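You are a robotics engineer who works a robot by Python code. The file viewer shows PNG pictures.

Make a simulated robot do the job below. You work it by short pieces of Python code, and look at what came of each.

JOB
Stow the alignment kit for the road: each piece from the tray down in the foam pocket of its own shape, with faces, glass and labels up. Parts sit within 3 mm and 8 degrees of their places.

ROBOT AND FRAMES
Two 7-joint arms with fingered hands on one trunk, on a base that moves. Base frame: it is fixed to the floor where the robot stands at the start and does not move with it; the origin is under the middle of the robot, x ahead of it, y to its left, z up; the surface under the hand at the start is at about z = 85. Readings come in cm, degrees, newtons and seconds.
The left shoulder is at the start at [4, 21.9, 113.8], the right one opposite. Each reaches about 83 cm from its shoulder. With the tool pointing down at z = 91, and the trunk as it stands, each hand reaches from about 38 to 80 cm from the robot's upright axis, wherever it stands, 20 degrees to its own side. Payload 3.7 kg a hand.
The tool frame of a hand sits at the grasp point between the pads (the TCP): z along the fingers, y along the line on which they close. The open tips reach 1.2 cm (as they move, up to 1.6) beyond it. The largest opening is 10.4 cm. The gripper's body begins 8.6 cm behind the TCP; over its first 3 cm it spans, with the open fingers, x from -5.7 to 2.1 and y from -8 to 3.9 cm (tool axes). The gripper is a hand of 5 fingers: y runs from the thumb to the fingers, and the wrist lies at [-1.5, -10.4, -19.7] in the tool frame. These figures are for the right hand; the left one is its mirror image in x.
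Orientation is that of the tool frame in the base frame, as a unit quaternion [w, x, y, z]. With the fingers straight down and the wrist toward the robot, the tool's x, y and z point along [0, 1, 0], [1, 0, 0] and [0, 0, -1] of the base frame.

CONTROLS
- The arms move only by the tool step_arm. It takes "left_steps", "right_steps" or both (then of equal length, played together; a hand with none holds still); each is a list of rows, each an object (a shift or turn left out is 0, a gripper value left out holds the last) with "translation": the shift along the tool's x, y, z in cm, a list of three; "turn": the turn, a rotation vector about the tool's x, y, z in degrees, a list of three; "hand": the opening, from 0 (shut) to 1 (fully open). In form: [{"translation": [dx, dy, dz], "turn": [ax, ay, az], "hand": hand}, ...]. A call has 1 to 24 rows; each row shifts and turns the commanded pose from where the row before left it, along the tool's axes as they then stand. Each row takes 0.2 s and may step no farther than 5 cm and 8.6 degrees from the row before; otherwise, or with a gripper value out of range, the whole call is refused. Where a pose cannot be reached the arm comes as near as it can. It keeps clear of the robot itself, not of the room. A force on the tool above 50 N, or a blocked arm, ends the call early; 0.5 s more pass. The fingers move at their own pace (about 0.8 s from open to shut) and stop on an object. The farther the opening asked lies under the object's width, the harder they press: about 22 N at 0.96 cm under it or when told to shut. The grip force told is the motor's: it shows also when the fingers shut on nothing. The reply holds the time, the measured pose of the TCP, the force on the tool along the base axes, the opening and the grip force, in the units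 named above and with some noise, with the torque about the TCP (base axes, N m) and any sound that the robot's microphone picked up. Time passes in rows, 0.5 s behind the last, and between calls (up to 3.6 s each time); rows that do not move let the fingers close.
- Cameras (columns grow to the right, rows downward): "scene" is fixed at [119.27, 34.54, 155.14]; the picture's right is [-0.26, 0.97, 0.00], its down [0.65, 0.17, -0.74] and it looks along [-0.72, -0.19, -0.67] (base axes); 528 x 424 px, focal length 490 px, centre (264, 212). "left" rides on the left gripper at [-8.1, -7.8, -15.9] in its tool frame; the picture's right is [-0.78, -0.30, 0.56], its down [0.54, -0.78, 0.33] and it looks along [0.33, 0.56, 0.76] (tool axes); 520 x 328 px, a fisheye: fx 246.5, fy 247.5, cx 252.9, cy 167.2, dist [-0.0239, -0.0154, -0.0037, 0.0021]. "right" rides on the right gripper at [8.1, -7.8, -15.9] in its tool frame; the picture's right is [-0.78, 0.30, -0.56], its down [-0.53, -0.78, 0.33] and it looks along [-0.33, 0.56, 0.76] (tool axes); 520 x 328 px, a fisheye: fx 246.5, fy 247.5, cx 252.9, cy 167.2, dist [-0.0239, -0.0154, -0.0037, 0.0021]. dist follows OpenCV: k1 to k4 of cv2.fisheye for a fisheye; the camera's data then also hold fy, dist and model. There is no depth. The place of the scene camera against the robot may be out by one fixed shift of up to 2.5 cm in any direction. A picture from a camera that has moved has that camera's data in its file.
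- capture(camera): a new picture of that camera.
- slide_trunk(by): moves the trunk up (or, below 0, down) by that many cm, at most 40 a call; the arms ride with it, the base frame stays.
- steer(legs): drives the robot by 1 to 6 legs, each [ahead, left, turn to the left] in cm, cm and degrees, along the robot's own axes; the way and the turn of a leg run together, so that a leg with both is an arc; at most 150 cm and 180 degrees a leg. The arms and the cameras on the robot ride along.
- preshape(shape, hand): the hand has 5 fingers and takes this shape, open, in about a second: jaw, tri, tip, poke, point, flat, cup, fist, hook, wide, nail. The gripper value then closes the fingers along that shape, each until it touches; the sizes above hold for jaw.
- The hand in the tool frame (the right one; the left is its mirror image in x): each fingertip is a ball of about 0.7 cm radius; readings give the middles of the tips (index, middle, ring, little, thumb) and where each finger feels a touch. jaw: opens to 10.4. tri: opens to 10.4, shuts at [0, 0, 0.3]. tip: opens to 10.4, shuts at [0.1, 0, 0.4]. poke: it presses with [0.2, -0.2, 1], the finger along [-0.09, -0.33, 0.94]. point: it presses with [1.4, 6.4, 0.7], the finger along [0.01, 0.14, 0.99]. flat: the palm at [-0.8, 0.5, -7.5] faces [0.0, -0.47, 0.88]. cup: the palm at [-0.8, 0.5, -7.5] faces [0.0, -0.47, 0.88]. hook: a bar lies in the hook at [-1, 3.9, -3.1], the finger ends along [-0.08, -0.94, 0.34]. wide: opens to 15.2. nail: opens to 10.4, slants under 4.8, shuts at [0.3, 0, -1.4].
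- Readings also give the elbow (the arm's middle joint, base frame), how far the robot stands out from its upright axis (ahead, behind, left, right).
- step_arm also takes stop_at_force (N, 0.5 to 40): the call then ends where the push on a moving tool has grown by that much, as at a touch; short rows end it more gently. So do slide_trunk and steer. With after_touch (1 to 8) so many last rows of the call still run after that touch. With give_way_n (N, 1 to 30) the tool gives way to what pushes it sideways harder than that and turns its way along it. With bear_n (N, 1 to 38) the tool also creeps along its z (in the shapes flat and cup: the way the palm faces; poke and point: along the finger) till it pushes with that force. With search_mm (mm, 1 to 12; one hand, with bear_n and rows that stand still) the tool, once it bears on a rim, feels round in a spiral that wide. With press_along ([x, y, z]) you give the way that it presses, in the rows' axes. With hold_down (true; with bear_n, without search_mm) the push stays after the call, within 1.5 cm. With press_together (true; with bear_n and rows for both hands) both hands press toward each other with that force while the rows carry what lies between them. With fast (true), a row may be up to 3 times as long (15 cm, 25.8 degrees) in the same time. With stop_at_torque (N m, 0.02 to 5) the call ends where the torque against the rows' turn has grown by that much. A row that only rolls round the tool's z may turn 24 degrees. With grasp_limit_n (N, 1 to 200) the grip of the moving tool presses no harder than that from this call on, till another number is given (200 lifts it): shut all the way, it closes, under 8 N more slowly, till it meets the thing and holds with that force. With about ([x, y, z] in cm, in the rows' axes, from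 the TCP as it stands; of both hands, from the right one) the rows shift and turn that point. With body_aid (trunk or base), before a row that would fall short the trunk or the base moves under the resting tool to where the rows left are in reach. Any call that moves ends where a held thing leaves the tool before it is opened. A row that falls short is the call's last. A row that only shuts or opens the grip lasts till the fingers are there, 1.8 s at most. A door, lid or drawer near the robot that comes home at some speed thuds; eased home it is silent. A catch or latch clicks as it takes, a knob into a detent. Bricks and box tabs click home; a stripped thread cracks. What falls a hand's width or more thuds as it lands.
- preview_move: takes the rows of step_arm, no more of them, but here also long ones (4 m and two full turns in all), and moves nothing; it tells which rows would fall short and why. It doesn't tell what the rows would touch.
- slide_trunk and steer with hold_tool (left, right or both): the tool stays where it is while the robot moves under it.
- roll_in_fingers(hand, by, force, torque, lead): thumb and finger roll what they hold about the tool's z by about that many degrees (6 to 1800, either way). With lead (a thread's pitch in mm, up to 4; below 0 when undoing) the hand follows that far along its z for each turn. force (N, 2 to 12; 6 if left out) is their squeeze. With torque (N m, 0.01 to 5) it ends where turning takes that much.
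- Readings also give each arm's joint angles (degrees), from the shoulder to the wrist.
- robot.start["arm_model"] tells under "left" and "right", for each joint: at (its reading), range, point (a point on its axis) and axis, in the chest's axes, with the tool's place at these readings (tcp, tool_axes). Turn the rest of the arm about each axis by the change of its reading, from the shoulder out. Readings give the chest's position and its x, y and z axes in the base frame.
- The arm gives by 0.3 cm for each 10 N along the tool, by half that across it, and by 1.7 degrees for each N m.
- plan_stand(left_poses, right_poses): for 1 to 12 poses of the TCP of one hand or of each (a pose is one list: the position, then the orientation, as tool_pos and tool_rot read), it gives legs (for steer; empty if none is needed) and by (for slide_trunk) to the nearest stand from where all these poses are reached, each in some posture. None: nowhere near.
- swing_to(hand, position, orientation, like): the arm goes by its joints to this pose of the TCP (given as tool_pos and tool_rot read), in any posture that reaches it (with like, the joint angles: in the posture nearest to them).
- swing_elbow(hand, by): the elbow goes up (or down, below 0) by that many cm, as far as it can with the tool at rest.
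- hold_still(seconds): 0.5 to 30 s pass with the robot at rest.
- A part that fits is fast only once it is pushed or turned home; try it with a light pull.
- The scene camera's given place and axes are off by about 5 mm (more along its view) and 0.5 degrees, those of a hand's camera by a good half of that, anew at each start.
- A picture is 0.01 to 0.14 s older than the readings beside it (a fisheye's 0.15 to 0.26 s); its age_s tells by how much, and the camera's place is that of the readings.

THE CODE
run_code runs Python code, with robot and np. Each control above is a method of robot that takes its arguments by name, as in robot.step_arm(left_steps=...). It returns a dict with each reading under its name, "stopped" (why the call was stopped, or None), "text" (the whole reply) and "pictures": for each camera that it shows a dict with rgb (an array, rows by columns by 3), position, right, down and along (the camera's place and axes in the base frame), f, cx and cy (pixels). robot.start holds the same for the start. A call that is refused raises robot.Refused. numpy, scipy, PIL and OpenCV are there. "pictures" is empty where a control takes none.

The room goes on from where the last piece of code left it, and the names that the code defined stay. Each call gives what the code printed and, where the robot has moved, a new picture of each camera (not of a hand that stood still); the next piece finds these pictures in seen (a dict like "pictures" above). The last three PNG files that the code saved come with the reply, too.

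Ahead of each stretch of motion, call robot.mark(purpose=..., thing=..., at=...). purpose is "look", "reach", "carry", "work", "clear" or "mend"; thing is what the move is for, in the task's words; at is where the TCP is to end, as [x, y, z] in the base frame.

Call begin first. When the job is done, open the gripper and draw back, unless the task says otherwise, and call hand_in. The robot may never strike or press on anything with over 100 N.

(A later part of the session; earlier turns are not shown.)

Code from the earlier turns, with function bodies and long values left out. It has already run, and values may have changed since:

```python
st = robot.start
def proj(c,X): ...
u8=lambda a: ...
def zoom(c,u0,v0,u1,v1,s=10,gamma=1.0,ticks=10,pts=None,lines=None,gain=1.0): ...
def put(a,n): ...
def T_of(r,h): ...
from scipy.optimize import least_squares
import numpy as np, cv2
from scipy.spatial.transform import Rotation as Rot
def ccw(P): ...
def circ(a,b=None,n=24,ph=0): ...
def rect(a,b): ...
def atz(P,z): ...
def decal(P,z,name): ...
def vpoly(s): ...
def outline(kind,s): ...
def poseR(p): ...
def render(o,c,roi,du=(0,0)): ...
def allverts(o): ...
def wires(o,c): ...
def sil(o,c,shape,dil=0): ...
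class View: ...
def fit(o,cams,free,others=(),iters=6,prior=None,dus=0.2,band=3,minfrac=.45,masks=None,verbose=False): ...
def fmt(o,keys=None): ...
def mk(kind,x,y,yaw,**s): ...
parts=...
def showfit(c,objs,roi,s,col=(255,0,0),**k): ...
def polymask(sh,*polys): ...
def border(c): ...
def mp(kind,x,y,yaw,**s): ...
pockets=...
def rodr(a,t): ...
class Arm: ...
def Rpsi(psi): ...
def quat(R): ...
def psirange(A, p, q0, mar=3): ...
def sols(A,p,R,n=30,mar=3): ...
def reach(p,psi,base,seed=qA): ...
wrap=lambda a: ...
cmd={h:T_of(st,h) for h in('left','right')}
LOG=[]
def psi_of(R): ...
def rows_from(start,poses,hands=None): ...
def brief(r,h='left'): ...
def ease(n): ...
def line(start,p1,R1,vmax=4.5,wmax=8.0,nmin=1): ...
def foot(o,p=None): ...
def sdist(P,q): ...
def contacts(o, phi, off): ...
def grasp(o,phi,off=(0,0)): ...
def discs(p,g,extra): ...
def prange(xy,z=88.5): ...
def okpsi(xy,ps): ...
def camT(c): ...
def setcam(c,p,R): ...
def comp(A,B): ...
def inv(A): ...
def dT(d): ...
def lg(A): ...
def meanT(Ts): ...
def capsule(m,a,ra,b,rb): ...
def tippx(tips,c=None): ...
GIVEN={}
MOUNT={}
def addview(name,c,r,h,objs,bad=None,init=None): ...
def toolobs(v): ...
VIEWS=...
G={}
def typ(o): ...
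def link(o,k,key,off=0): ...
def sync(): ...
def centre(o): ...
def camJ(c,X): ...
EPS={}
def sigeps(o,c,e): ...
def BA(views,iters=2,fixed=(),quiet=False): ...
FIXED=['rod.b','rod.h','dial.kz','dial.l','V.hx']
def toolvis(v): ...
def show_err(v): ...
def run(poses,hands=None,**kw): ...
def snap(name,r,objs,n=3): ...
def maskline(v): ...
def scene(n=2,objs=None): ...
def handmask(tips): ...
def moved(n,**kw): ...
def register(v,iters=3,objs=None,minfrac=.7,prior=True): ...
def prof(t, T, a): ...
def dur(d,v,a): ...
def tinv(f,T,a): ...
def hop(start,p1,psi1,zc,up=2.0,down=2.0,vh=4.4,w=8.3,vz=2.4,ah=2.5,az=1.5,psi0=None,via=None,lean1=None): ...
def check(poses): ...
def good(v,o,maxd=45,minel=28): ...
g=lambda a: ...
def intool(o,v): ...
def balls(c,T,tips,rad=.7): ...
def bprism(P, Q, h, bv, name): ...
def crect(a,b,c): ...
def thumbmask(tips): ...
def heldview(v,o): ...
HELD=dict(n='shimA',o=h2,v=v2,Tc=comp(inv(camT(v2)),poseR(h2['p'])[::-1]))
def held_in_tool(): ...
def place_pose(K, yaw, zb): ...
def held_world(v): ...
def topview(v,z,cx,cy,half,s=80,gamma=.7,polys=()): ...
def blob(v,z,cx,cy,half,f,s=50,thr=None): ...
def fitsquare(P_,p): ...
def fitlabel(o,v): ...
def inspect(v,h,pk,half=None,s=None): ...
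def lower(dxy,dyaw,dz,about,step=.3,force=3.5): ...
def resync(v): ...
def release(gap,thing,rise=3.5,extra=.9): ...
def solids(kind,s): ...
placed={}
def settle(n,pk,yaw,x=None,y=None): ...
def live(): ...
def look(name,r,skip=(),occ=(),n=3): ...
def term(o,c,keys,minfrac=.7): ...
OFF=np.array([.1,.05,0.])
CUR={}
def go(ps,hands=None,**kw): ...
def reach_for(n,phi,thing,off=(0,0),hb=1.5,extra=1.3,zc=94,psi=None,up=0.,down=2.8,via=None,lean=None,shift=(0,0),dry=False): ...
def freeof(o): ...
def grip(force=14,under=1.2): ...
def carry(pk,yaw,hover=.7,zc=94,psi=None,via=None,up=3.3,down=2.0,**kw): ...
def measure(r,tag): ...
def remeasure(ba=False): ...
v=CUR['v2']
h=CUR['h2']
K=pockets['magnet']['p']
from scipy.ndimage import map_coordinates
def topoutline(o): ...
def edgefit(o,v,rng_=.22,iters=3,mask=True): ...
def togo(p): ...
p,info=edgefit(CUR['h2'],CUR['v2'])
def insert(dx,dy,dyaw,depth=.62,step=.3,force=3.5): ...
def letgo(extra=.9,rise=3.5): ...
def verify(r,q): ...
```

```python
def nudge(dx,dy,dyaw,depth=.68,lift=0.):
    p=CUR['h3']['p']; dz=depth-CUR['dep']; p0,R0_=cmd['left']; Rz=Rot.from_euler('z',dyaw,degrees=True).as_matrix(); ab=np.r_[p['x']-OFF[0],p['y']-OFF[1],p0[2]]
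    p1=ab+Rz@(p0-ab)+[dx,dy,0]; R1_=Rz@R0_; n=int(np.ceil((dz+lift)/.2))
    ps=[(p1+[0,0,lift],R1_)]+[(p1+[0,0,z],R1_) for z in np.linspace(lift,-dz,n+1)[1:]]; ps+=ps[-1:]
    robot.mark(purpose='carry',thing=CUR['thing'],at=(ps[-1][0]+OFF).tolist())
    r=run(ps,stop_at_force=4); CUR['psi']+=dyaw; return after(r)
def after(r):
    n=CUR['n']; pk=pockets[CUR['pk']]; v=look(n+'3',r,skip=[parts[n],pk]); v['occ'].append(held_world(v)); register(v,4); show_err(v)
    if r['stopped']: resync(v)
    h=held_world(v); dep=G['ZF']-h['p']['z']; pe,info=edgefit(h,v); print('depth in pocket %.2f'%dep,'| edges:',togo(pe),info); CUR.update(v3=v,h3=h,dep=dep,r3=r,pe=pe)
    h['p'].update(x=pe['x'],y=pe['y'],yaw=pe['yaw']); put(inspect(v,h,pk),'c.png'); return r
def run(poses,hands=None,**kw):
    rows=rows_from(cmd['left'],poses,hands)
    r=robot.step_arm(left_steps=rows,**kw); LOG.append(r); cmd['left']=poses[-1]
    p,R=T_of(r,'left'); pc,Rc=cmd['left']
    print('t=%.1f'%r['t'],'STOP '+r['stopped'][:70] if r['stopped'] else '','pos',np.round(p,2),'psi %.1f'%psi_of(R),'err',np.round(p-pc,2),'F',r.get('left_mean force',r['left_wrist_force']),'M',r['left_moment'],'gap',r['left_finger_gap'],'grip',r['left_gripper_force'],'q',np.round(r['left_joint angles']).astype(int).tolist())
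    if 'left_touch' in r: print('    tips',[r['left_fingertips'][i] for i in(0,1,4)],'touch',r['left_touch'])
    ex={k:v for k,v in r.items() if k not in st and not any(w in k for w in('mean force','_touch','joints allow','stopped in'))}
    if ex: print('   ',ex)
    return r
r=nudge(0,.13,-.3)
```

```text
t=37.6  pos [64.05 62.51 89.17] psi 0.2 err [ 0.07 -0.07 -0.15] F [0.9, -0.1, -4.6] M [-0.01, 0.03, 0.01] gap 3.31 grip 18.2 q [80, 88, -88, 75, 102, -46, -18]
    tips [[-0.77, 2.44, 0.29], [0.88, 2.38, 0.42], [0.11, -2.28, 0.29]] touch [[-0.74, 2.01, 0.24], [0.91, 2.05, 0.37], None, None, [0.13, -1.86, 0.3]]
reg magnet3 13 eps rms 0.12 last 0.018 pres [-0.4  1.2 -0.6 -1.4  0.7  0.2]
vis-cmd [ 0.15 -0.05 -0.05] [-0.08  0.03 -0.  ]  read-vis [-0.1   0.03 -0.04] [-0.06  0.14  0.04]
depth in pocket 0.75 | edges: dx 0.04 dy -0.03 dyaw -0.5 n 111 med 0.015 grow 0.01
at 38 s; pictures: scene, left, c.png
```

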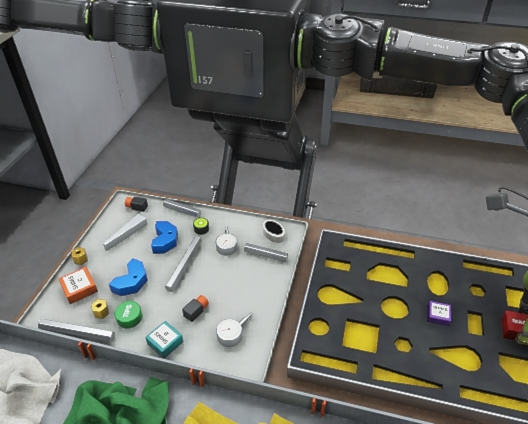

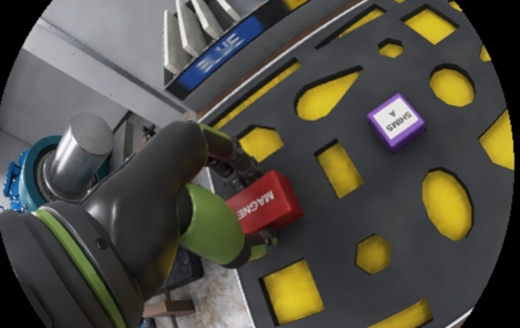

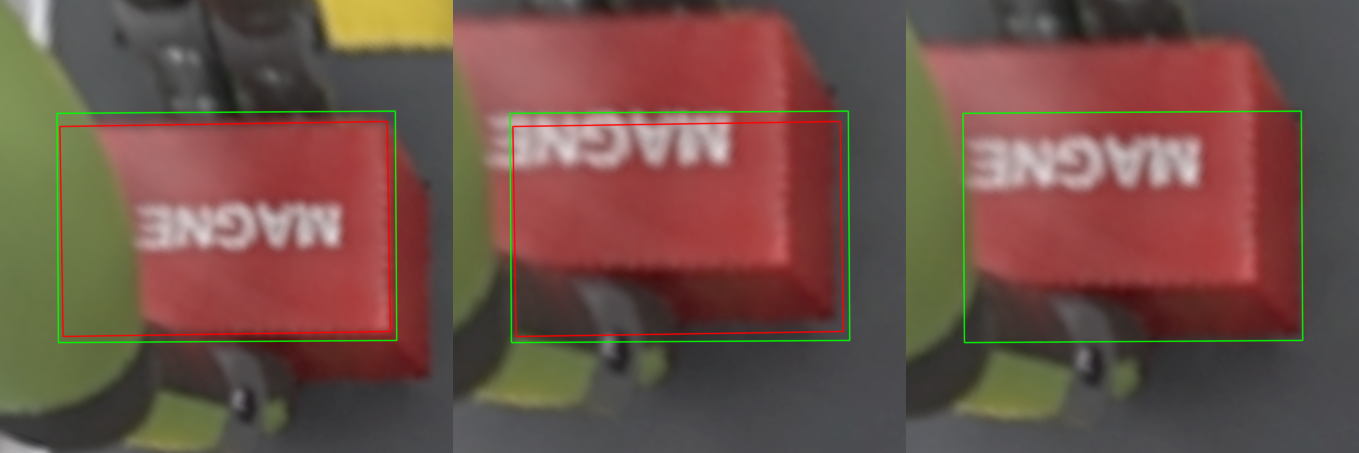

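```python
r=letgo()
import inspect as _i
PRI={'ZF':(88.02,.06)}
def BA(views,iters=2,fixed=(),quiet=False):
    for it in range(iters):
        keys=[k for k in G if k not in fixed]; ix={k:i for i,k in enumerate(keys)}; n0=len(keys); N=n0+6*len(views)+12
        H=np.zeros((N,N)); g=np.zeros(N); back=[]
        for i,k in enumerate(keys): H[i,i]+=1/(8. if 'yaw' in k else 1.5)**2
        for k,(m,s) in PRI.items(): H[ix[k],ix[k]]+=1/s**2; g[ix[k]]+=(m-G[k])/s**2
        for j,c in enumerate(views):
            ci=list(range(n0+6*j,n0+6*j+6)); cnt=0
            for o in c['objs']:
                ks=[k for k in o['link'] if o['link'][k][0] in ix and k not in('x','y','z')]; t=term(o,c,ks)
                if t is None: continue
                v,A,b=t; n=len(ks); X=centre(o); Jc=camJ(c,X); s=sigeps(o,c,v.du); cnt+=1
                kp=[k for k in'xyz' if o['link'][k][0] in ix]; m=len(kp); Jx=np.zeros((2,m))
                for i,k in enumerate(kp): Jx[:,i]=(proj(c,X+1e-3*np.eye(3)['xyz'.index(k)])-proj(c,X))/1e-3
                M=np.zeros((n+2,n+m+8)); M[:n,:n]=np.eye(n); M[n:,n:n+m]=Jx; M[n:,n+m:n+m+6]=Jc; M[n:,-2:]=np.eye(2)
                A2=M.T@A@M; b2=M.T@b; A2[-2:,-2:]+=np.eye(2)/s**2; b2[-2:]-=v.du/s**2
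                K=np.linalg.inv(A2[-2:,-2:]); idx=[ix[o['link'][k][0]] for k in ks+kp]+ci
                H[np.ix_(idx,idx)]+=A2[:-2,:-2]-A2[:-2,-2:]@K@A2[-2:,:-2]; g[idx]+=b2[:-2]-A2[:-2,-2:]@K@b2[-2:]
                back.append((o,c,idx,K,A2[-2:,:-2],b2[-2:],v.du))
            c['cnt']=cnt
            if c['hand']=='scene':
                f=lambda d: lg(comp(inv(c['raw']),comp(camT(c),dT(d[:6]))))/[1.5,1.5,1.5,.5,.5,.5]; idx=ci
            else:
                mi=N-12+(0 if c['hand']=='left' else 6); idx=ci+list(range(mi,mi+6)); To=toolobs(c)
                f=lambda d: lg(comp(inv(To),comp(comp(camT(c),dT(d[:6])),inv(comp(MOUNT[c['hand']],dT(d[6:]))))))/[.07,.07,.07,.1,.1,.1]
            r0=f(np.zeros(len(idx))); J=np.stack([(f(np.eye(len(idx))[i]*1e-3)-r0)/1e-3 for i in range(len(idx))],1); c['pres']=r0
            H[np.ix_(idx,idx)]+=J.T@J; g[idx]-=J.T@r0
        for m,h in((N-12,'left'),(N-6,'right')):
            r0=lg(comp(inv(GIVEN[h]),MOUNT[h])); H[m:m+6,m:m+6]+=np.eye(6)/.3**2; g[m:m+6]-=r0/.3**2
        d=np.linalg.solve(H,g)
        for k,i in ix.items(): G[k]+=np.clip(d[i],-4 if 'yaw' in k else -.4,4 if 'yaw' in k else .4)
        sync()
        for j,c in enumerate(views): setcam(c,*comp(camT(c),dT(d[n0+6*j:n0+6*j+6])))
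        MOUNT['left']=comp(MOUNT['left'],dT(d[N-12:N-6])); MOUNT['right']=comp(MOUNT['right'],dT(d[N-6:]))
        for o,c,idx,K,A,b,du in back: EPS[(o['name'],c['name'])]=du+K@(b-A@d[idx])
        print('iter',it,'max step',keys[np.abs(d[:n0]).argmax()],np.round(np.abs(d[:n0]).max(),3),'cam step',np.round(np.abs(d[n0:]).max(),3),'eps rms',np.round(np.sqrt(np.mean([EPS[(o['name'],c['name'])]**2 for o,c,*_ in back])),3))
    C=np.sqrt(np.diag(np.linalg.inv(H)))
    if not quiet:
        for c in views: print(c['name'],c['cnt'],np.round(c['pres'],1))
    print('mountL',np.round(lg(comp(inv(GIVEN['left']),MOUNT['left'])),2),np.round(MOUNT['left'][0],2),'sd',np.round(C[N-12:N-6],2))
    print({k:(float(round(G[k],2)),float(round(C[ix[k]],2))) for k in('ZT','ZF','dep','foamyaw') if k in ix})
v=CUR['v4']; v['objs'].append(placed['magnet']); v['occ']=[o for o in v['occ'] if o is not placed['magnet']]; VIEWS.append(v)
BA(VIEWS,2,FIXED)
put(showfit(v,live(),(150,20,500,328),4),'a.png')
```

```text
t=40.2  pos [64.03 62.63 92.69] psi 0.2 err [ 0.05  0.05 -0.13] F [-0.6, -1.0, 0.9] M [0.01, -0.03, -0.02] gap 4.66 grip 0.1 q [82, 89, -84, 76, 100, -52, -16]
reg in_magnet4 15 eps rms 0.07 last 0.003 pres [-2.   0.2 -0.2 -1.1  0.4  1.2]
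after release: dx 0.07 dy 0.00 dyaw 0.1 n 148 med 0.018 grow 0.00
iter 0 max step ZF 0.22 cam step 0.211 eps rms 0.19
iter 1 max step nut2.yaw 0.337 cam step 0.023 eps rms 0.194
S 36 [ 0.6 -0.3  0.1 -0.4 -0.7  0.7]
L0 27 [-0.2 -0.3 -0.4  0.3  0.5 -0.1]
R0 29 [-0.4  0.9 -0.2 -0.5 -0.3  0.5]
L2 29 [ 0.2 -2.1 -0.5  0.2 -0.1 -0.2]
R2 7 [ 0.2 -0.8  0.1  0.6  0.3 -0.6]
L3 29 [ 0.1 -0.2 -0.   0.  -0.6 -0.5]
L4 18 [ 0.6  1.4  0.6  0.8 -0.6 -0.2]
A0 13 [ 0.3 -0.7  0.1 -0.1 -1.5 -0.5]
A2 5 [ 0.   1.5 -1.5 -0.3  1.3  0.7]
A3 12 [-0.6  1.  -0.8 -0.1  0.1 -0.2]
A5 15 [-0.9 -0.6 -0.2 -0.1 -0.5 -0.8]
magnet1 8 [-0.2 -1.   0.4  0.5  0.7  0.1]
magnet2 13 [ 2.6  0.5  2.3 -0.3  0.5  0.7]
in_magnet4 16 [-1.9  0.2 -0.2 -0.9  0.1  1. ]
mountL [-0.21  0.18 -0.37 -0.09 -0.01 -0.06] [ -7.99  -7.98 -16.32] sd [0.06 0.06 0.06 0.05 0.05 0.06]
{'ZT': (85.64, 0.06), 'ZF': (88.0, 0.06), 'dep': (0.78, 0.0), 'foamyaw': (0.41, 0.01)}
at 40 s; pictures: scene, left, b.png, a.png
```

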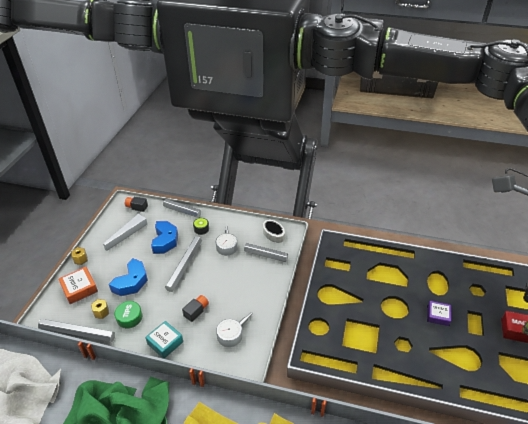

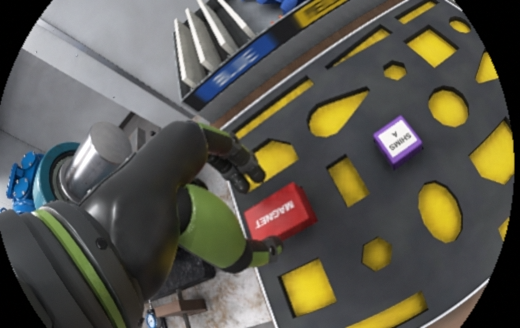

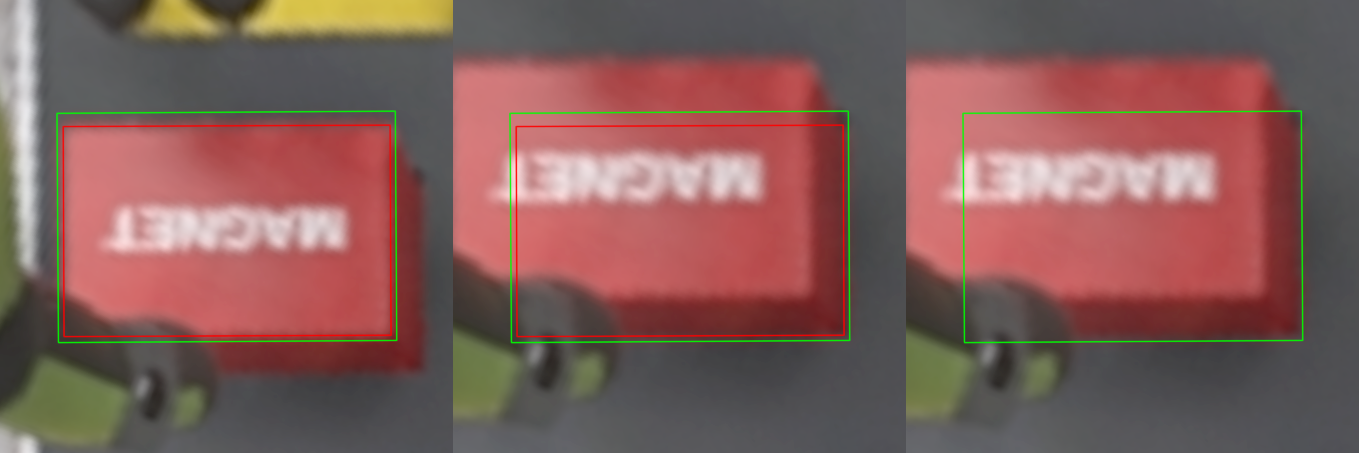

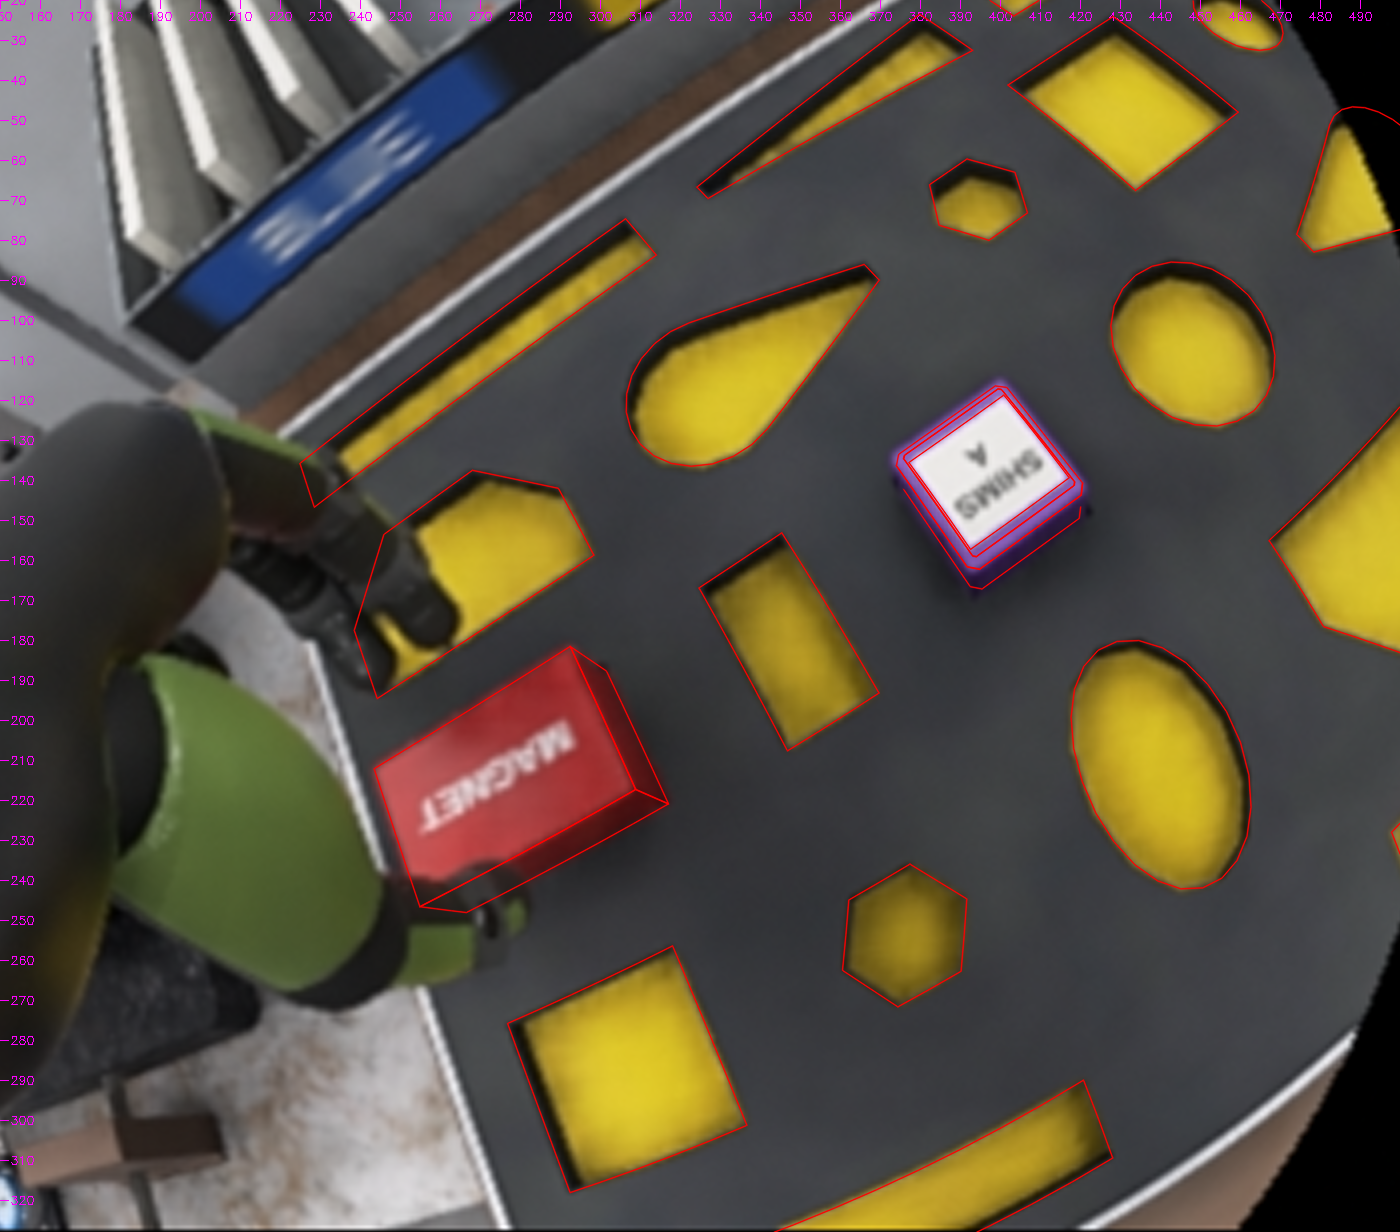

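```python
def along(v,o,z,hx,hy,s=100,gamma=.8):
    p=o['p']; R,t=poseR(p); us=np.arange(-hx,hx,1/s); ws=np.arange(hy,-hy,-1/s); U,W=np.meshgrid(us,ws)
    X=np.stack([U,W,np.full_like(U,z)],-1)@R.T+t; uv=proj(v,X).astype(np.float32)
    im=np.ascontiguousarray(u8(255*(np.clip(cv2.remap(np.float32(v['rgb']),uv[...,0],uv[...,1],cv2.INTER_CUBIC),0,255)/255)**gamma))
    for sx in(-1,1):
        x=int((hx+sx*p['a']/2)*s); cv2.line(im,(x,0),(x,18),(255,0,0),1); cv2.line(im,(x,len(im)-18),(x,len(im)),(255,0,0),1)
        for b in(p['b']/2,p['b']/4):
            y=int((hy+sx*b)*s); cv2.line(im,(0,y),(25,y),(255,0,0),1); cv2.line(im,(im.shape[1]-25,y),(im.shape[1],y),(255,0,0),1)
    cv2.putText(im,v['name']+' '+o['name'],(200,15),0,.5,(255,0,255),1); return im
VN={k['name']:k for k in VIEWS}
put(np.vstack([along(VN[k],parts[n],1.5,5.2,1.3,120) for k,n in(('magnet1','rodS2'),('L3','rodS2'),('A0','rodS1'),('L4','rodS1'))]),'a.png')
put(np.vstack([along(VN[k],parts[n],1.5,7.3,1.3,95) for k,n in(('magnet1','rodL1'),('A0','rodL1'),('L4','rodL1'),('S','rodL1'),('S','rodL2'))]),'b.png')
for n in('rodS1','rodS2','rodL1','rodL2'): print(fmt(parts[n]))
print(fmt(pockets['rodS_f']),fmt(pockets['rodL_f']))
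```

```text
x=48.76 y=-2.33 z=85.64 yaw=80.27 a=8.55 b=1.72 h=1.50
x=56.59 y=18.18 z=85.64 yaw=85.22 a=8.55 b=1.72 h=1.50
x=63.08 y=3.99 z=85.64 yaw=-2.53 a=13.06 b=1.72 h=1.50
x=81.39 y=-7.47 z=85.64 yaw=-86.70 a=13.06 b=1.72 h=1.50
x=77.46 y=33.71 z=88.00 yaw=90.41 dep=0.78 a=8.65 b=1.99 x=77.26 y=59.41 z=88.00 yaw=90.41 dep=0.78 a=13.10 b=1.99
at 40 s; pictures: a.png, b.png
```

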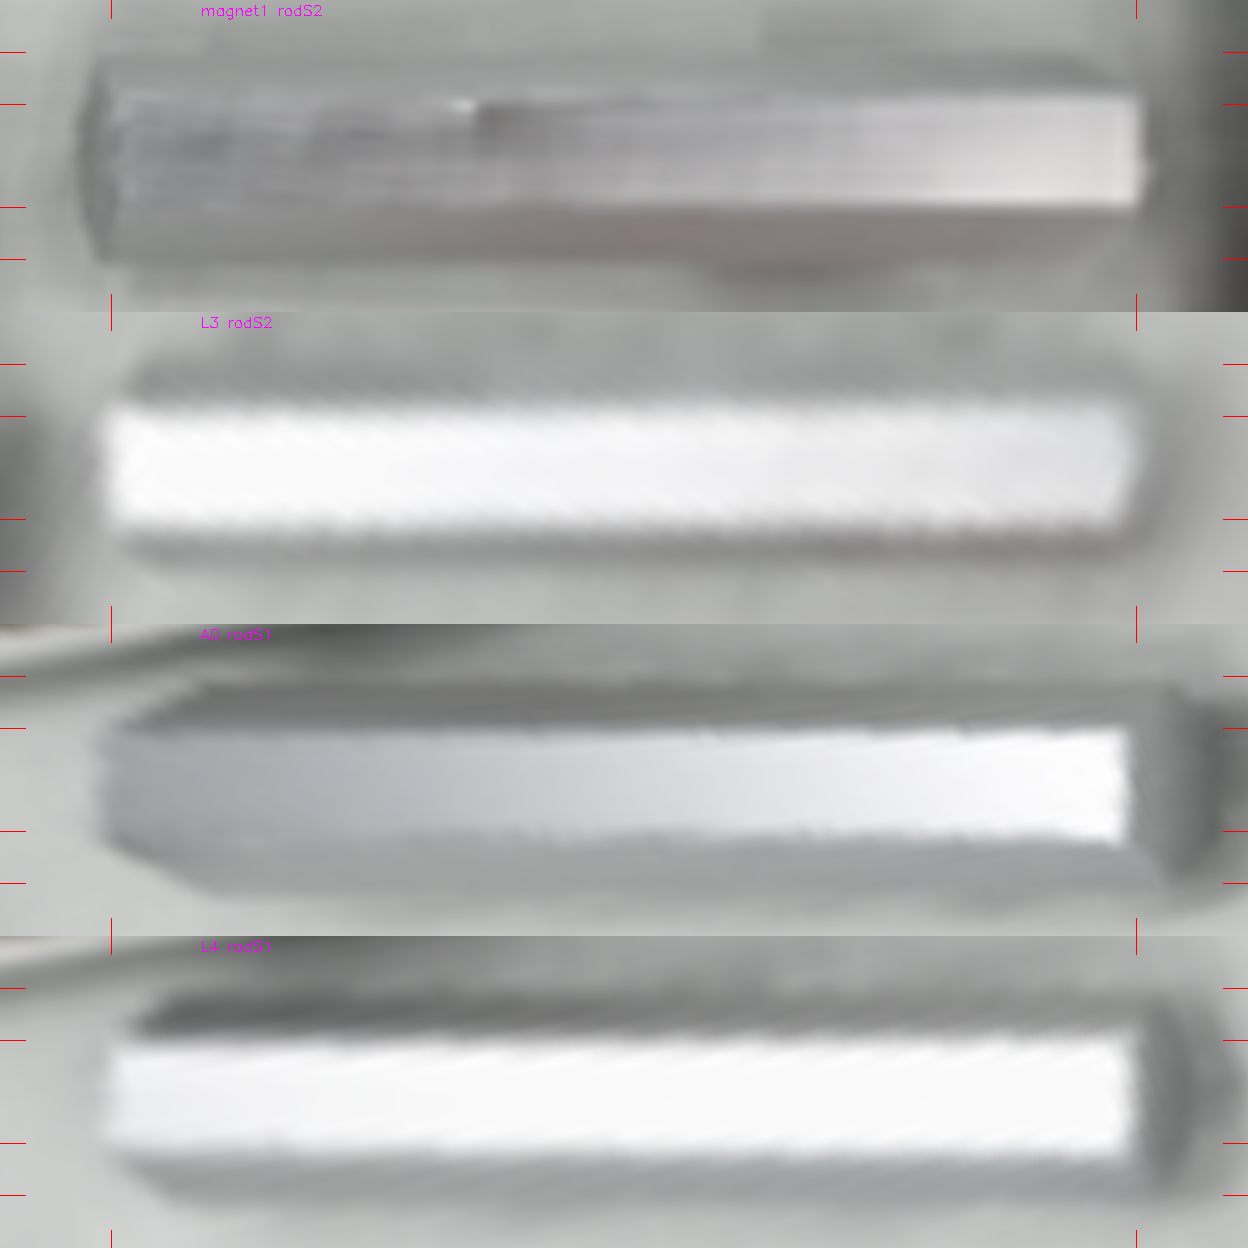

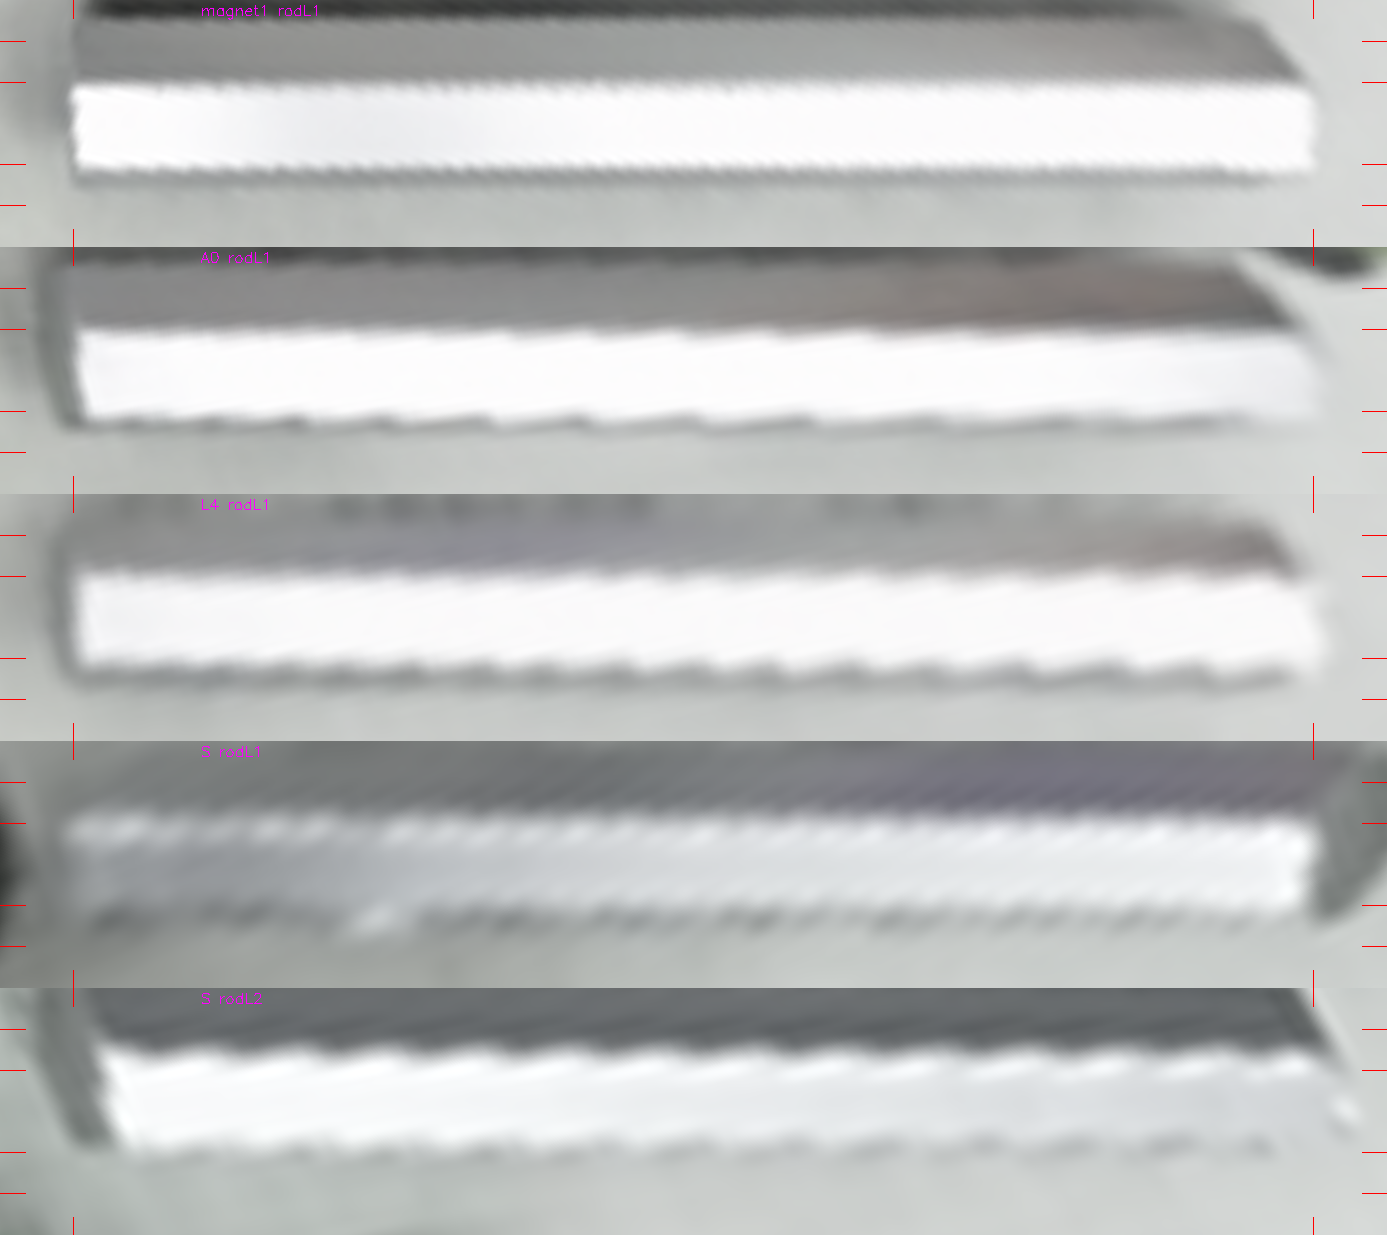

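```python
G['rodS.a']=8.47; G['rodL.a']=12.93; G['rod.b']=1.76; G['rod.h']=1.52; FIXED+=['rodS.a','rodL.a']; sync()
_fit=fit
def hfit(h,v):
    if h['kind'] in('rod','wedge'):
        p,info=edgefit(h,v,rng_=.3); h['p'].update(p); print('   edges',info)
    else:
        for i in range(2): fit(h,[heldview(v,h)],freeof(h),dus=.02,minfrac=.3,iters=4)
def reach_for(n,phi,thing,off=(0,0),hb=1.5,extra=1.3,zc=94,psi=None,up=0.,down=2.8,via=None,lean=None,shift=(0,0),dry=False,**kw):
    o=parts[n]; g=grasp(o,phi,off); c,dp=discs(o['p'],g,extra); ps_=wrap(o['p']['yaw']+phi) if psi is None else psi+wrap(o['p']['yaw']+phi-psi)
    cl=sorted((round(min(sdist(foot(q),d)-rr for d,rr in dp),1),m) for m,q in parts.items() if m!=n)[:2]
    tg=np.r_[c+np.array(shift),G['ZT']+hb+.36]; P_=hop(cmd['left'],tg-OFF,ps_,zc,up=up,down=down,psi0=CUR.get('psi'),via=via,lean1=lean,**kw); P_+=P_[-1:]*2
    print(n,'w %.2f'%g['w'],'psi %.1f'%ps_,np.round(tg,2),'clear',cl,'rows',len(P_))
    if not check(P_) or dry: return
    robot.mark(purpose='reach',thing=thing,at=tg.tolist())
    r=go(P_,[min(1,(g['w']+extra)/10.2)]*len(P_)); CUR.update(n=n,thing=thing,g=g,psi=ps_,tg=tg,hb=hb)
    v=look(n+'0',r,skip=[o],occ=[o]); register(v,4); show_err(v); CUR['v0']=v
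    h=dict(kind=o['kind'],p=dict(o['p']),name='held'); hfit(h,v); CUR['h0']=h
    print('map',fmt(o,('x','y','yaw')),'| seen',fmt(h,('x','y','yaw')),intool(h,v))
    put(zoom(v,170,110,370,310,5,gamma=.75,lines=wires(h,v)+balls(v,toolvis(v),v['tips'],.65)),'a.png')
    return r
r=reach_for('rodS2',270,'short rod',hb=.95)
```

```text
rodS2 w 1.72 psi -4.8 [56.59 18.18 86.95] clear [(0.3, 'mirror'), (4.4, 'dial1')] rows 17
t=44.3  pos [56.34 18.09 86.93] psi -4.6 err [-0.15 -0.04 -0.02] F [0.11, 0.13, -0.04] M [-0.02, 0.0, 0.01] gap 3.07 grip 0.1 q [74, 57, -91, 140, 37, -81, 82]
reg rodS20 8 eps rms 0.25 last 0.009 pres [-0.5  0.9  0.5 -0.1 -0.6  1.3]
vis-cmd [-0.01  0.05 -0.07] [ 0.09 -0.13  0.02]  read-vis [-0.07  0.04  0.04] [0.06 0.   0.12]
   edges n 122 med 0.034 grow 0.01
map x=56.59 y=18.18 yaw=85.22 | seen x=56.54 y=17.96 yaw=87.62 (array([-0.22,  0.07,  1.24]), array([-0.22,  0.07, -0.28]), np.float64(92.4))
at 44 s; pictures: scene, left, a.png
```

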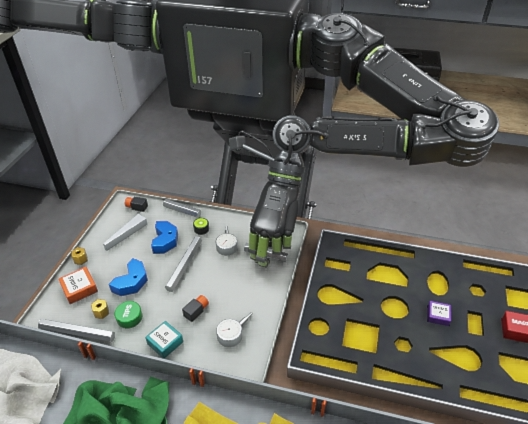

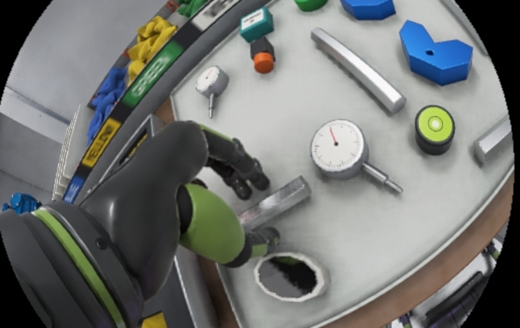

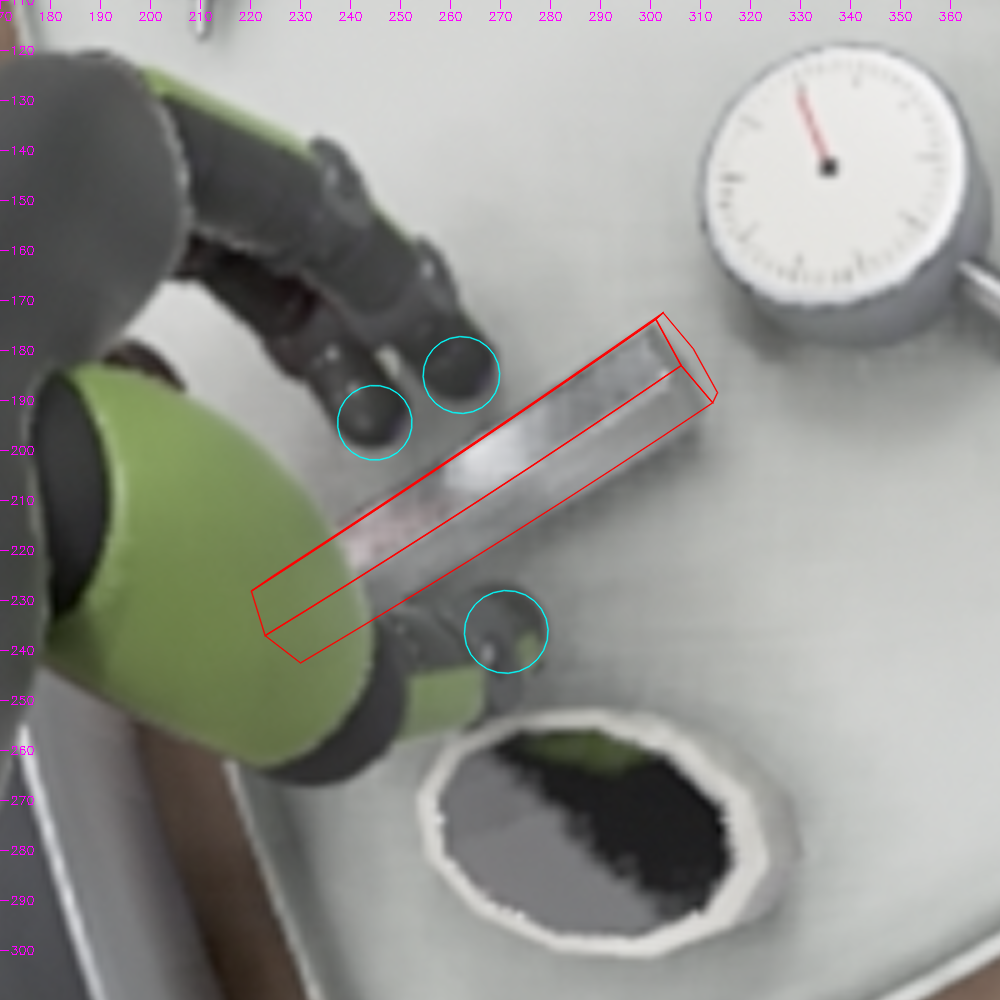

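```python
def grip(force=14,under=1.2,usemap=False,ycen=.12):
    n=CUR['n']; o=parts[n]; w=CUR['g']['w']
    r=run([cmd['left']],[max(0,(w-under)/10.2)],grasp_limit_n=force)
    v=look(n+'1',r,skip=[o],occ=[o]); register(v,4); CUR['v1']=v; CUR['gap']=r['left_finger_gap']
    h=dict(kind=o['kind'],p=dict(o['p'] if usemap else CUR['h0']['p']),name='held')
    T=toolvis(v); R,t=poseR(h['p']); c=T[1].T@(t+R@np.r_[CUR['g']['cen'],0]-T[0]); tp=np.array(r['left_fingertips']); yc=((tp[0,1]+tp[1,1])/2+tp[4,1])/2+ycen
    d=T[1][:,1]*(yc-c[1]); h['p']['x']+=d[0]; h['p']['y']+=d[1]
    if not usemap: hfit(h,v)
    print('gripped',fmt(h,('x','y','yaw')),intool(h,v)); HELD.update(n=n,o=h,v=v,Tc=comp(inv(camT(v)),poseR(h['p'])[::-1]))
    put(zoom(v,190,130,350,290,5,gamma=.7,lines=wires(h,v)),'b.png')
    ok=r['left_gripper_force']>force*.6 and abs(r['left_finger_gap']-w)<.6
    if not ok: print('GRIP?',r['text'])
    return ok
def carry(pk,yaw,hover=.5,zc=94,psi=None,via=None,up=3.3,down=2.0,**kw):
    K=pockets[pk]['p']; tg,a=place_pose(K,yaw,G['ZF']+hover); a=a if psi is None else psi+wrap(a-psi)
    P_=hop(cmd['left'],tg-OFF,a,zc,up=up,down=down,psi0=CUR['psi'],via=via,**kw); P_+=P_[-1:]*3; print('carry to',np.round(tg,2),'psi %.1f'%a,'rows',len(P_))
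    if not check(P_): return
    robot.mark(purpose='carry',thing=CUR['thing'],at=(tg-[0,0,hover+.5]).tolist())
    r=go(P_); CUR.update(pk=pk,yaw=yaw,psi=a); return measure(r,'2')
def measure(r,tag):
    n=CUR['n']; pk=pockets[CUR['pk']]; K=pk['p']; v=look(n+tag,r,skip=[parts[n],pk]); h=held_world(v); v['occ'].append(h); register(v,5); show_err(v)
    h=held_world(v); a=dict(h['p']); h['shadow']=False; pe,info=edgefit(h,v)
    for i in range(2): fit(h,[heldview(v,h)],freeof(h),dus=.02,minfrac=.3,iters=4)
    print('to go: as gripped',togo(a),'| fit',togo(h['p']),'| edges',togo(pe),info,'| above foam %.2f'%(a['z']-G['ZF']))
    h['p'].update(a); CUR.update(v2=v,h2=h,a2=a); put(inspect(v,h,pk),'c.png'); put(bigview(v,h,pk),'a.png'); return r
def bigview(v,h,pk,z=None):
    K=pk['p']; F=foot(pk); cen=(F.max(0)+F.min(0))/2; half=np.abs(F-cen).max()+.8; s=int(min(150,550/half)); p=h['p']
    tgt=dict(h); tgt['p']=dict(p,x=K['x'],y=K['y'],yaw=CUR['yaw'],rx=0,ry=0); R,t=poseR(tgt['p']); To=(atz(topoutline(tgt),0)@R.T+t)[:,:2]
    im=topview(v,p['z']+p['h'] if z is None else z,cen[0],cen[1],half,s,polys=[(F,(0,255,0)),(To,(0,255,255))]); cv2.putText(im,'%d px/cm'%s,(5,15),0,.5,(255,0,255),1)
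    hx=int((np.abs(F-cen)[:,0].max()+1.3)*s); m=len(im)//2
    return im if hx>=m else np.vstack([im[:20],im[m-hx:m+hx]])
if grip(14,usemap=True): r=carry('rodS_f',G['foamyaw']+90)
```

```text
t=45.6  pos [56.41 18.15 86.92] psi -4.8 err [-0.08  0.02 -0.03] F [0.09, 0.07, 1.1] M [-0.01, -0.01, 0.0] gap 1.3 grip 5.3 q [74, 57, -91, 140, 37, -81, 82]
    tips [[-0.88, 1.28, 0.4], [0.81, 1.33, 0.25], [0.0, -1.51, 0.43]] touch [[-0.91, 0.76, 0.71], [0.92, 0.78, 0.53], None, None, [0.01, -0.92, 0.64]]
reg rodS21 8 eps rms 0.29 last 0.011 pres [ 0.3 -0.2 -0.4 -0.4 -0.9  0.1]
gripped x=56.42 y=18.19 yaw=85.22 (array([-0.05,  0.02,  1.32]), array([-0.04,  0.02, -0.2 ]), np.float64(90.0))
GRIP? t: 45.6
left_tool_pos: [56.41, 18.15, 86.92]
left_tool_rot: [0.0, 0.736, 0.677, 0.002]
left_wrist_force: [0.6, 0.1, 3.1]
left_mean force: [0.09, 0.07, 1.1]
left_moment: [-0.01, -0.01, 0.0]
left_finger_gap: 1.3
left_gripper_force: 5.3
left_shape: tri
left_fingertips: [[-0.88, 1.28, 0.4], [0.81, 1.33, 0.25], [2.46, -0.7, -5.98], [3.63, -0.86, -6.64], [0.0, -1.51, 0.43]]
left_touch: [[-0.91, 0.76, 0.71], [0.92, 0.78, 0.53], -, -, [0.01, -0.92, 0.64]]
left_joint angles: [74.5, 57.1, -91.0, 140.3, 37.0, -81.4, 82.5]
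left_elbow: [40.75, 49.49, 108.72]
right_tool_pos: [62.39, -43.33, 111.93]
right_tool_rot: [-0.001, 0.707, 0.707, 0.001]
right_wrist_force: [-0.6, 0.1, 0.5]
right_mean force: [0.01, -0.14, -0.05]
right_moment: [-0.02, 0.01, -0.02]
right_finger_gap: 10.37
right_gripper_force: 0.1
right_shape: jaw
right_fingertips: [[0.52, 5.88, 0.25], [-1.13, 5.84, 0.38], [-2.8, 5.95, 0.1], [-4.34, 5.72, -1.86], [0.0, -5.95, 0.19]]
right_joint angles: [112.5, 83.2, -79.6, 100.0, -92.4, 86.2, -163.3]
right_elbow: [27.87, -51.08, 116.05]
left joints allow a turn about the tool's z of: [250.0, -80.0]
trunk travel left (down, up): [-37.4, 9.8]
robot x, y, heading: [18.71, 2.19, -0.1]
stands out: [51.3, 36.1, 53.6, 59.2]
chest position: [18.74, 1.85, 113.55]
chest axes: [[1.0, 0.0, -0.0008], [0.0, 1.0, 0.0009], [0.0008, -0.0009, 1.0]]
at 46 s; pictures: scene, left, b.png
```

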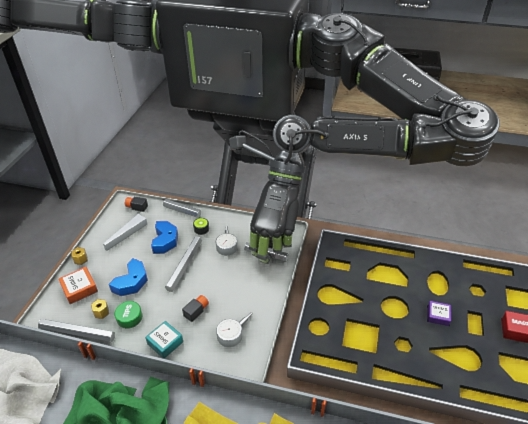

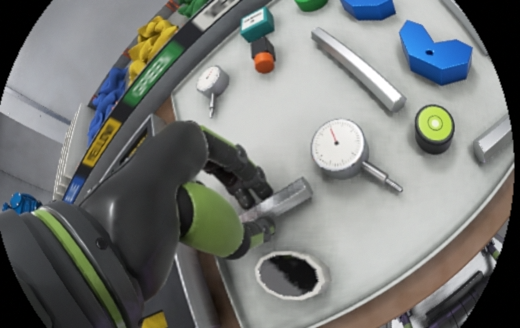

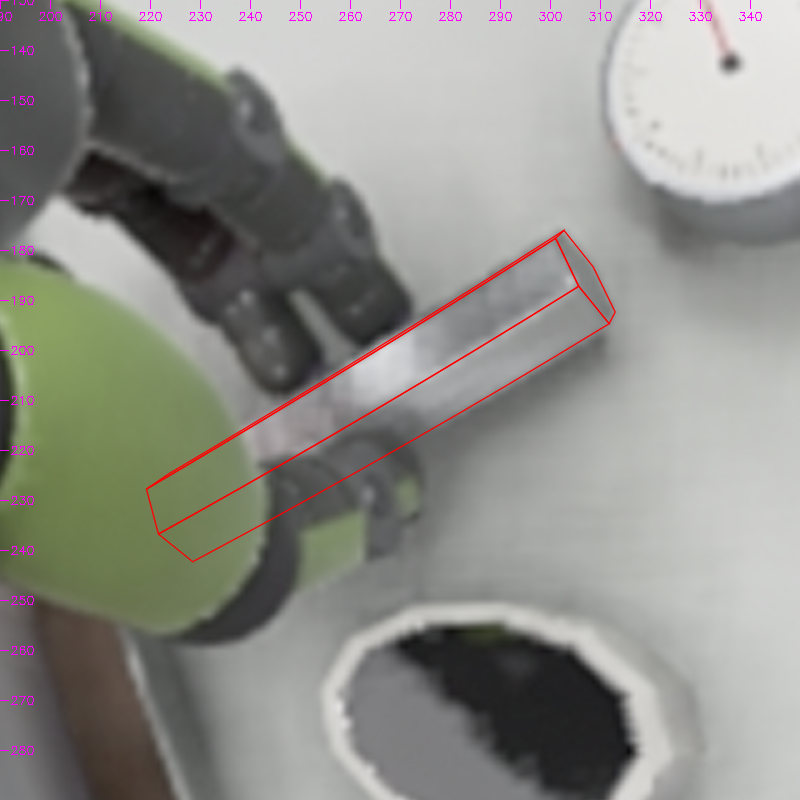

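```python
p0,R0_=cmd['left']; p1=p0+[0,0,-.22]
robot.mark(purpose='mend',thing='short rod',at=(p1+OFF).tolist())
r=run([(p0,R0_),(p1,R0_),(p1,R0_)],[.22]*3)
ok=grip(14,usemap=True); print(ok)
```

```text
t=47.2  pos [56.48 18.19 86.77] psi -4.8 err [-0.01  0.06  0.04] F [0.0, 0.1, 0.8] M [-0.04, 0.07, -0.01] gap 2.34 grip 0.1 q [74, 57, -91, 140, 37, -81, 82]
    tips [[-0.96, 1.87, 0.42], [0.92, 1.86, 0.24], [0.03, -1.9, 0.25]] touch [None, None, None, None, [-0.3, -2.25, 1.29]]
t=48.1  pos [56.45 18.18 86.82] psi -4.8 err [-0.04  0.05  0.09] F [0.02, 0.43, 1.41] M [0.03, 0.02, -0.06] gap 1.15 grip 13.6 q [74, 57, -91, 140, 37, -81, 82]
    tips [[-0.94, 1.33, 0.4], [0.86, 1.31, 0.42], [-0.03, -1.57, 0.36]] touch [[-0.83, 0.84, 0.47], [0.89, 0.84, 0.6], None, None, [-0.05, -1.0, 0.48]]
reg rodS21 8 eps rms 0.27 last 0.009 pres [ 0.7  0.5 -0.4 -1.1 -0.9 -0.2]
gripped x=56.49 y=18.19 yaw=85.22 (array([-0.1 , -0.  ,  1.13]), array([-0.09, -0.  , -0.39]), np.float64(90.0))
True
at 48 s; pictures: scene, b.png
```

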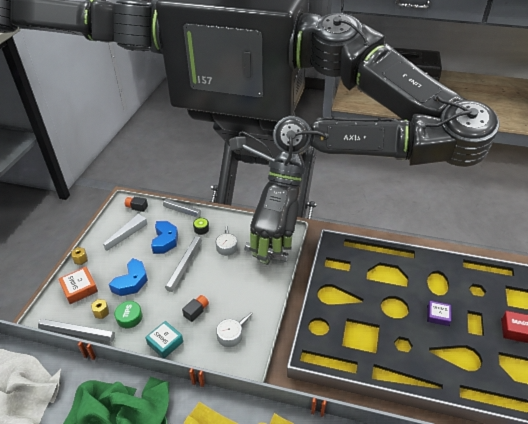

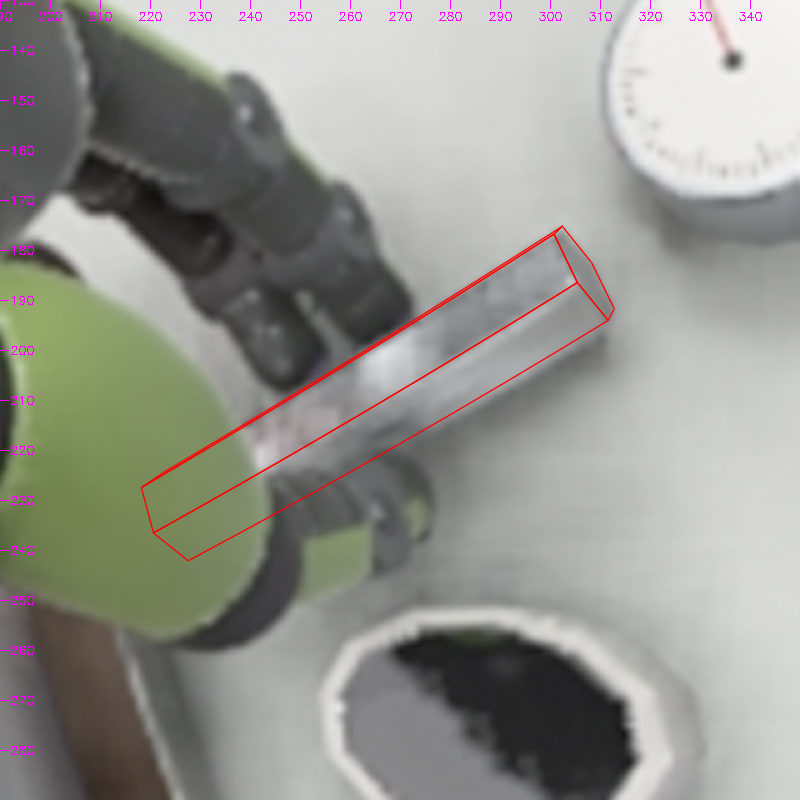

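```python
PRI['ZF']=(87.89,.03); VIEWS.append(CUR['v1']); BA(VIEWS,1,FIXED,quiet=True)
h=HELD['o']; h['p']['z']=G['ZT']; o=parts['rodS2']; print(fmt(o)); h['p']['y']=o['p']['y']+.01; h['p']['x']=o['p']['x']-.1; HELD['Tc']=comp(inv(camT(HELD['v'])),poseR(h['p'])[::-1]); print(intool(h,HELD['v']))
OFF=np.array([.08,.05,0])
r=carry('rodS_f',G['foamyaw']+90,hover=.7)
```

```text
iter 0 max step nut2.yaw 0.195 cam step 0.095 eps rms 0.193
mountL [-0.14  0.21 -0.3  -0.08 -0.02 -0.07] [ -7.97  -7.98 -16.21] sd [0.05 0.05 0.05 0.05 0.05 0.06]
{'ZT': (85.51, 0.04), 'ZF': (87.89, 0.03), 'dep': (0.78, 0.0), 'foamyaw': (0.41, 0.01)}
x=56.58 y=18.16 z=85.51 yaw=85.36 a=8.47 b=1.76 h=1.52
(array([-0.09,  0.  ,  1.26]), array([-0.08,  0.  , -0.26]), np.float64(90.0))
carry to [77.46 33.8  89.85] psi 0.4 rows 16
t=50.3 STOP stopped in row 9 (left hand): the held thing left the tool; the comman pos [66.64 25.96 93.88] psi -2.3 err [-10.74  -7.79   4.03] F [0.3, -1.1, -0.3] M [0.02, 0.01, 0.01] gap 0.77 grip 13.2 q [85, 63, -83, 120, 58, -72, 59]
reg rodS22 12 eps rms 0.18 last 0.005 pres [ 0.4  2.4  1.5  1.1 -1.4  2.4]
vis-cmd [-10.57  -7.79   3.91] [-0.08  0.29 -2.95]  read-vis [-0.19 -0.03  0.12] [ 0.14 -0.11  0.25]
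to go: as gripped dx 10.66 dy 7.84 dyaw 3.0 | fit dx 10.45 dy 7.29 dyaw 5.8 | edges dx 10.73 dy 7.79 dyaw 1.3 n 56 med 0.031 grow -0.03 | above foam 4.61
at 50 s; pictures: scene, left, c.png, a.png
```

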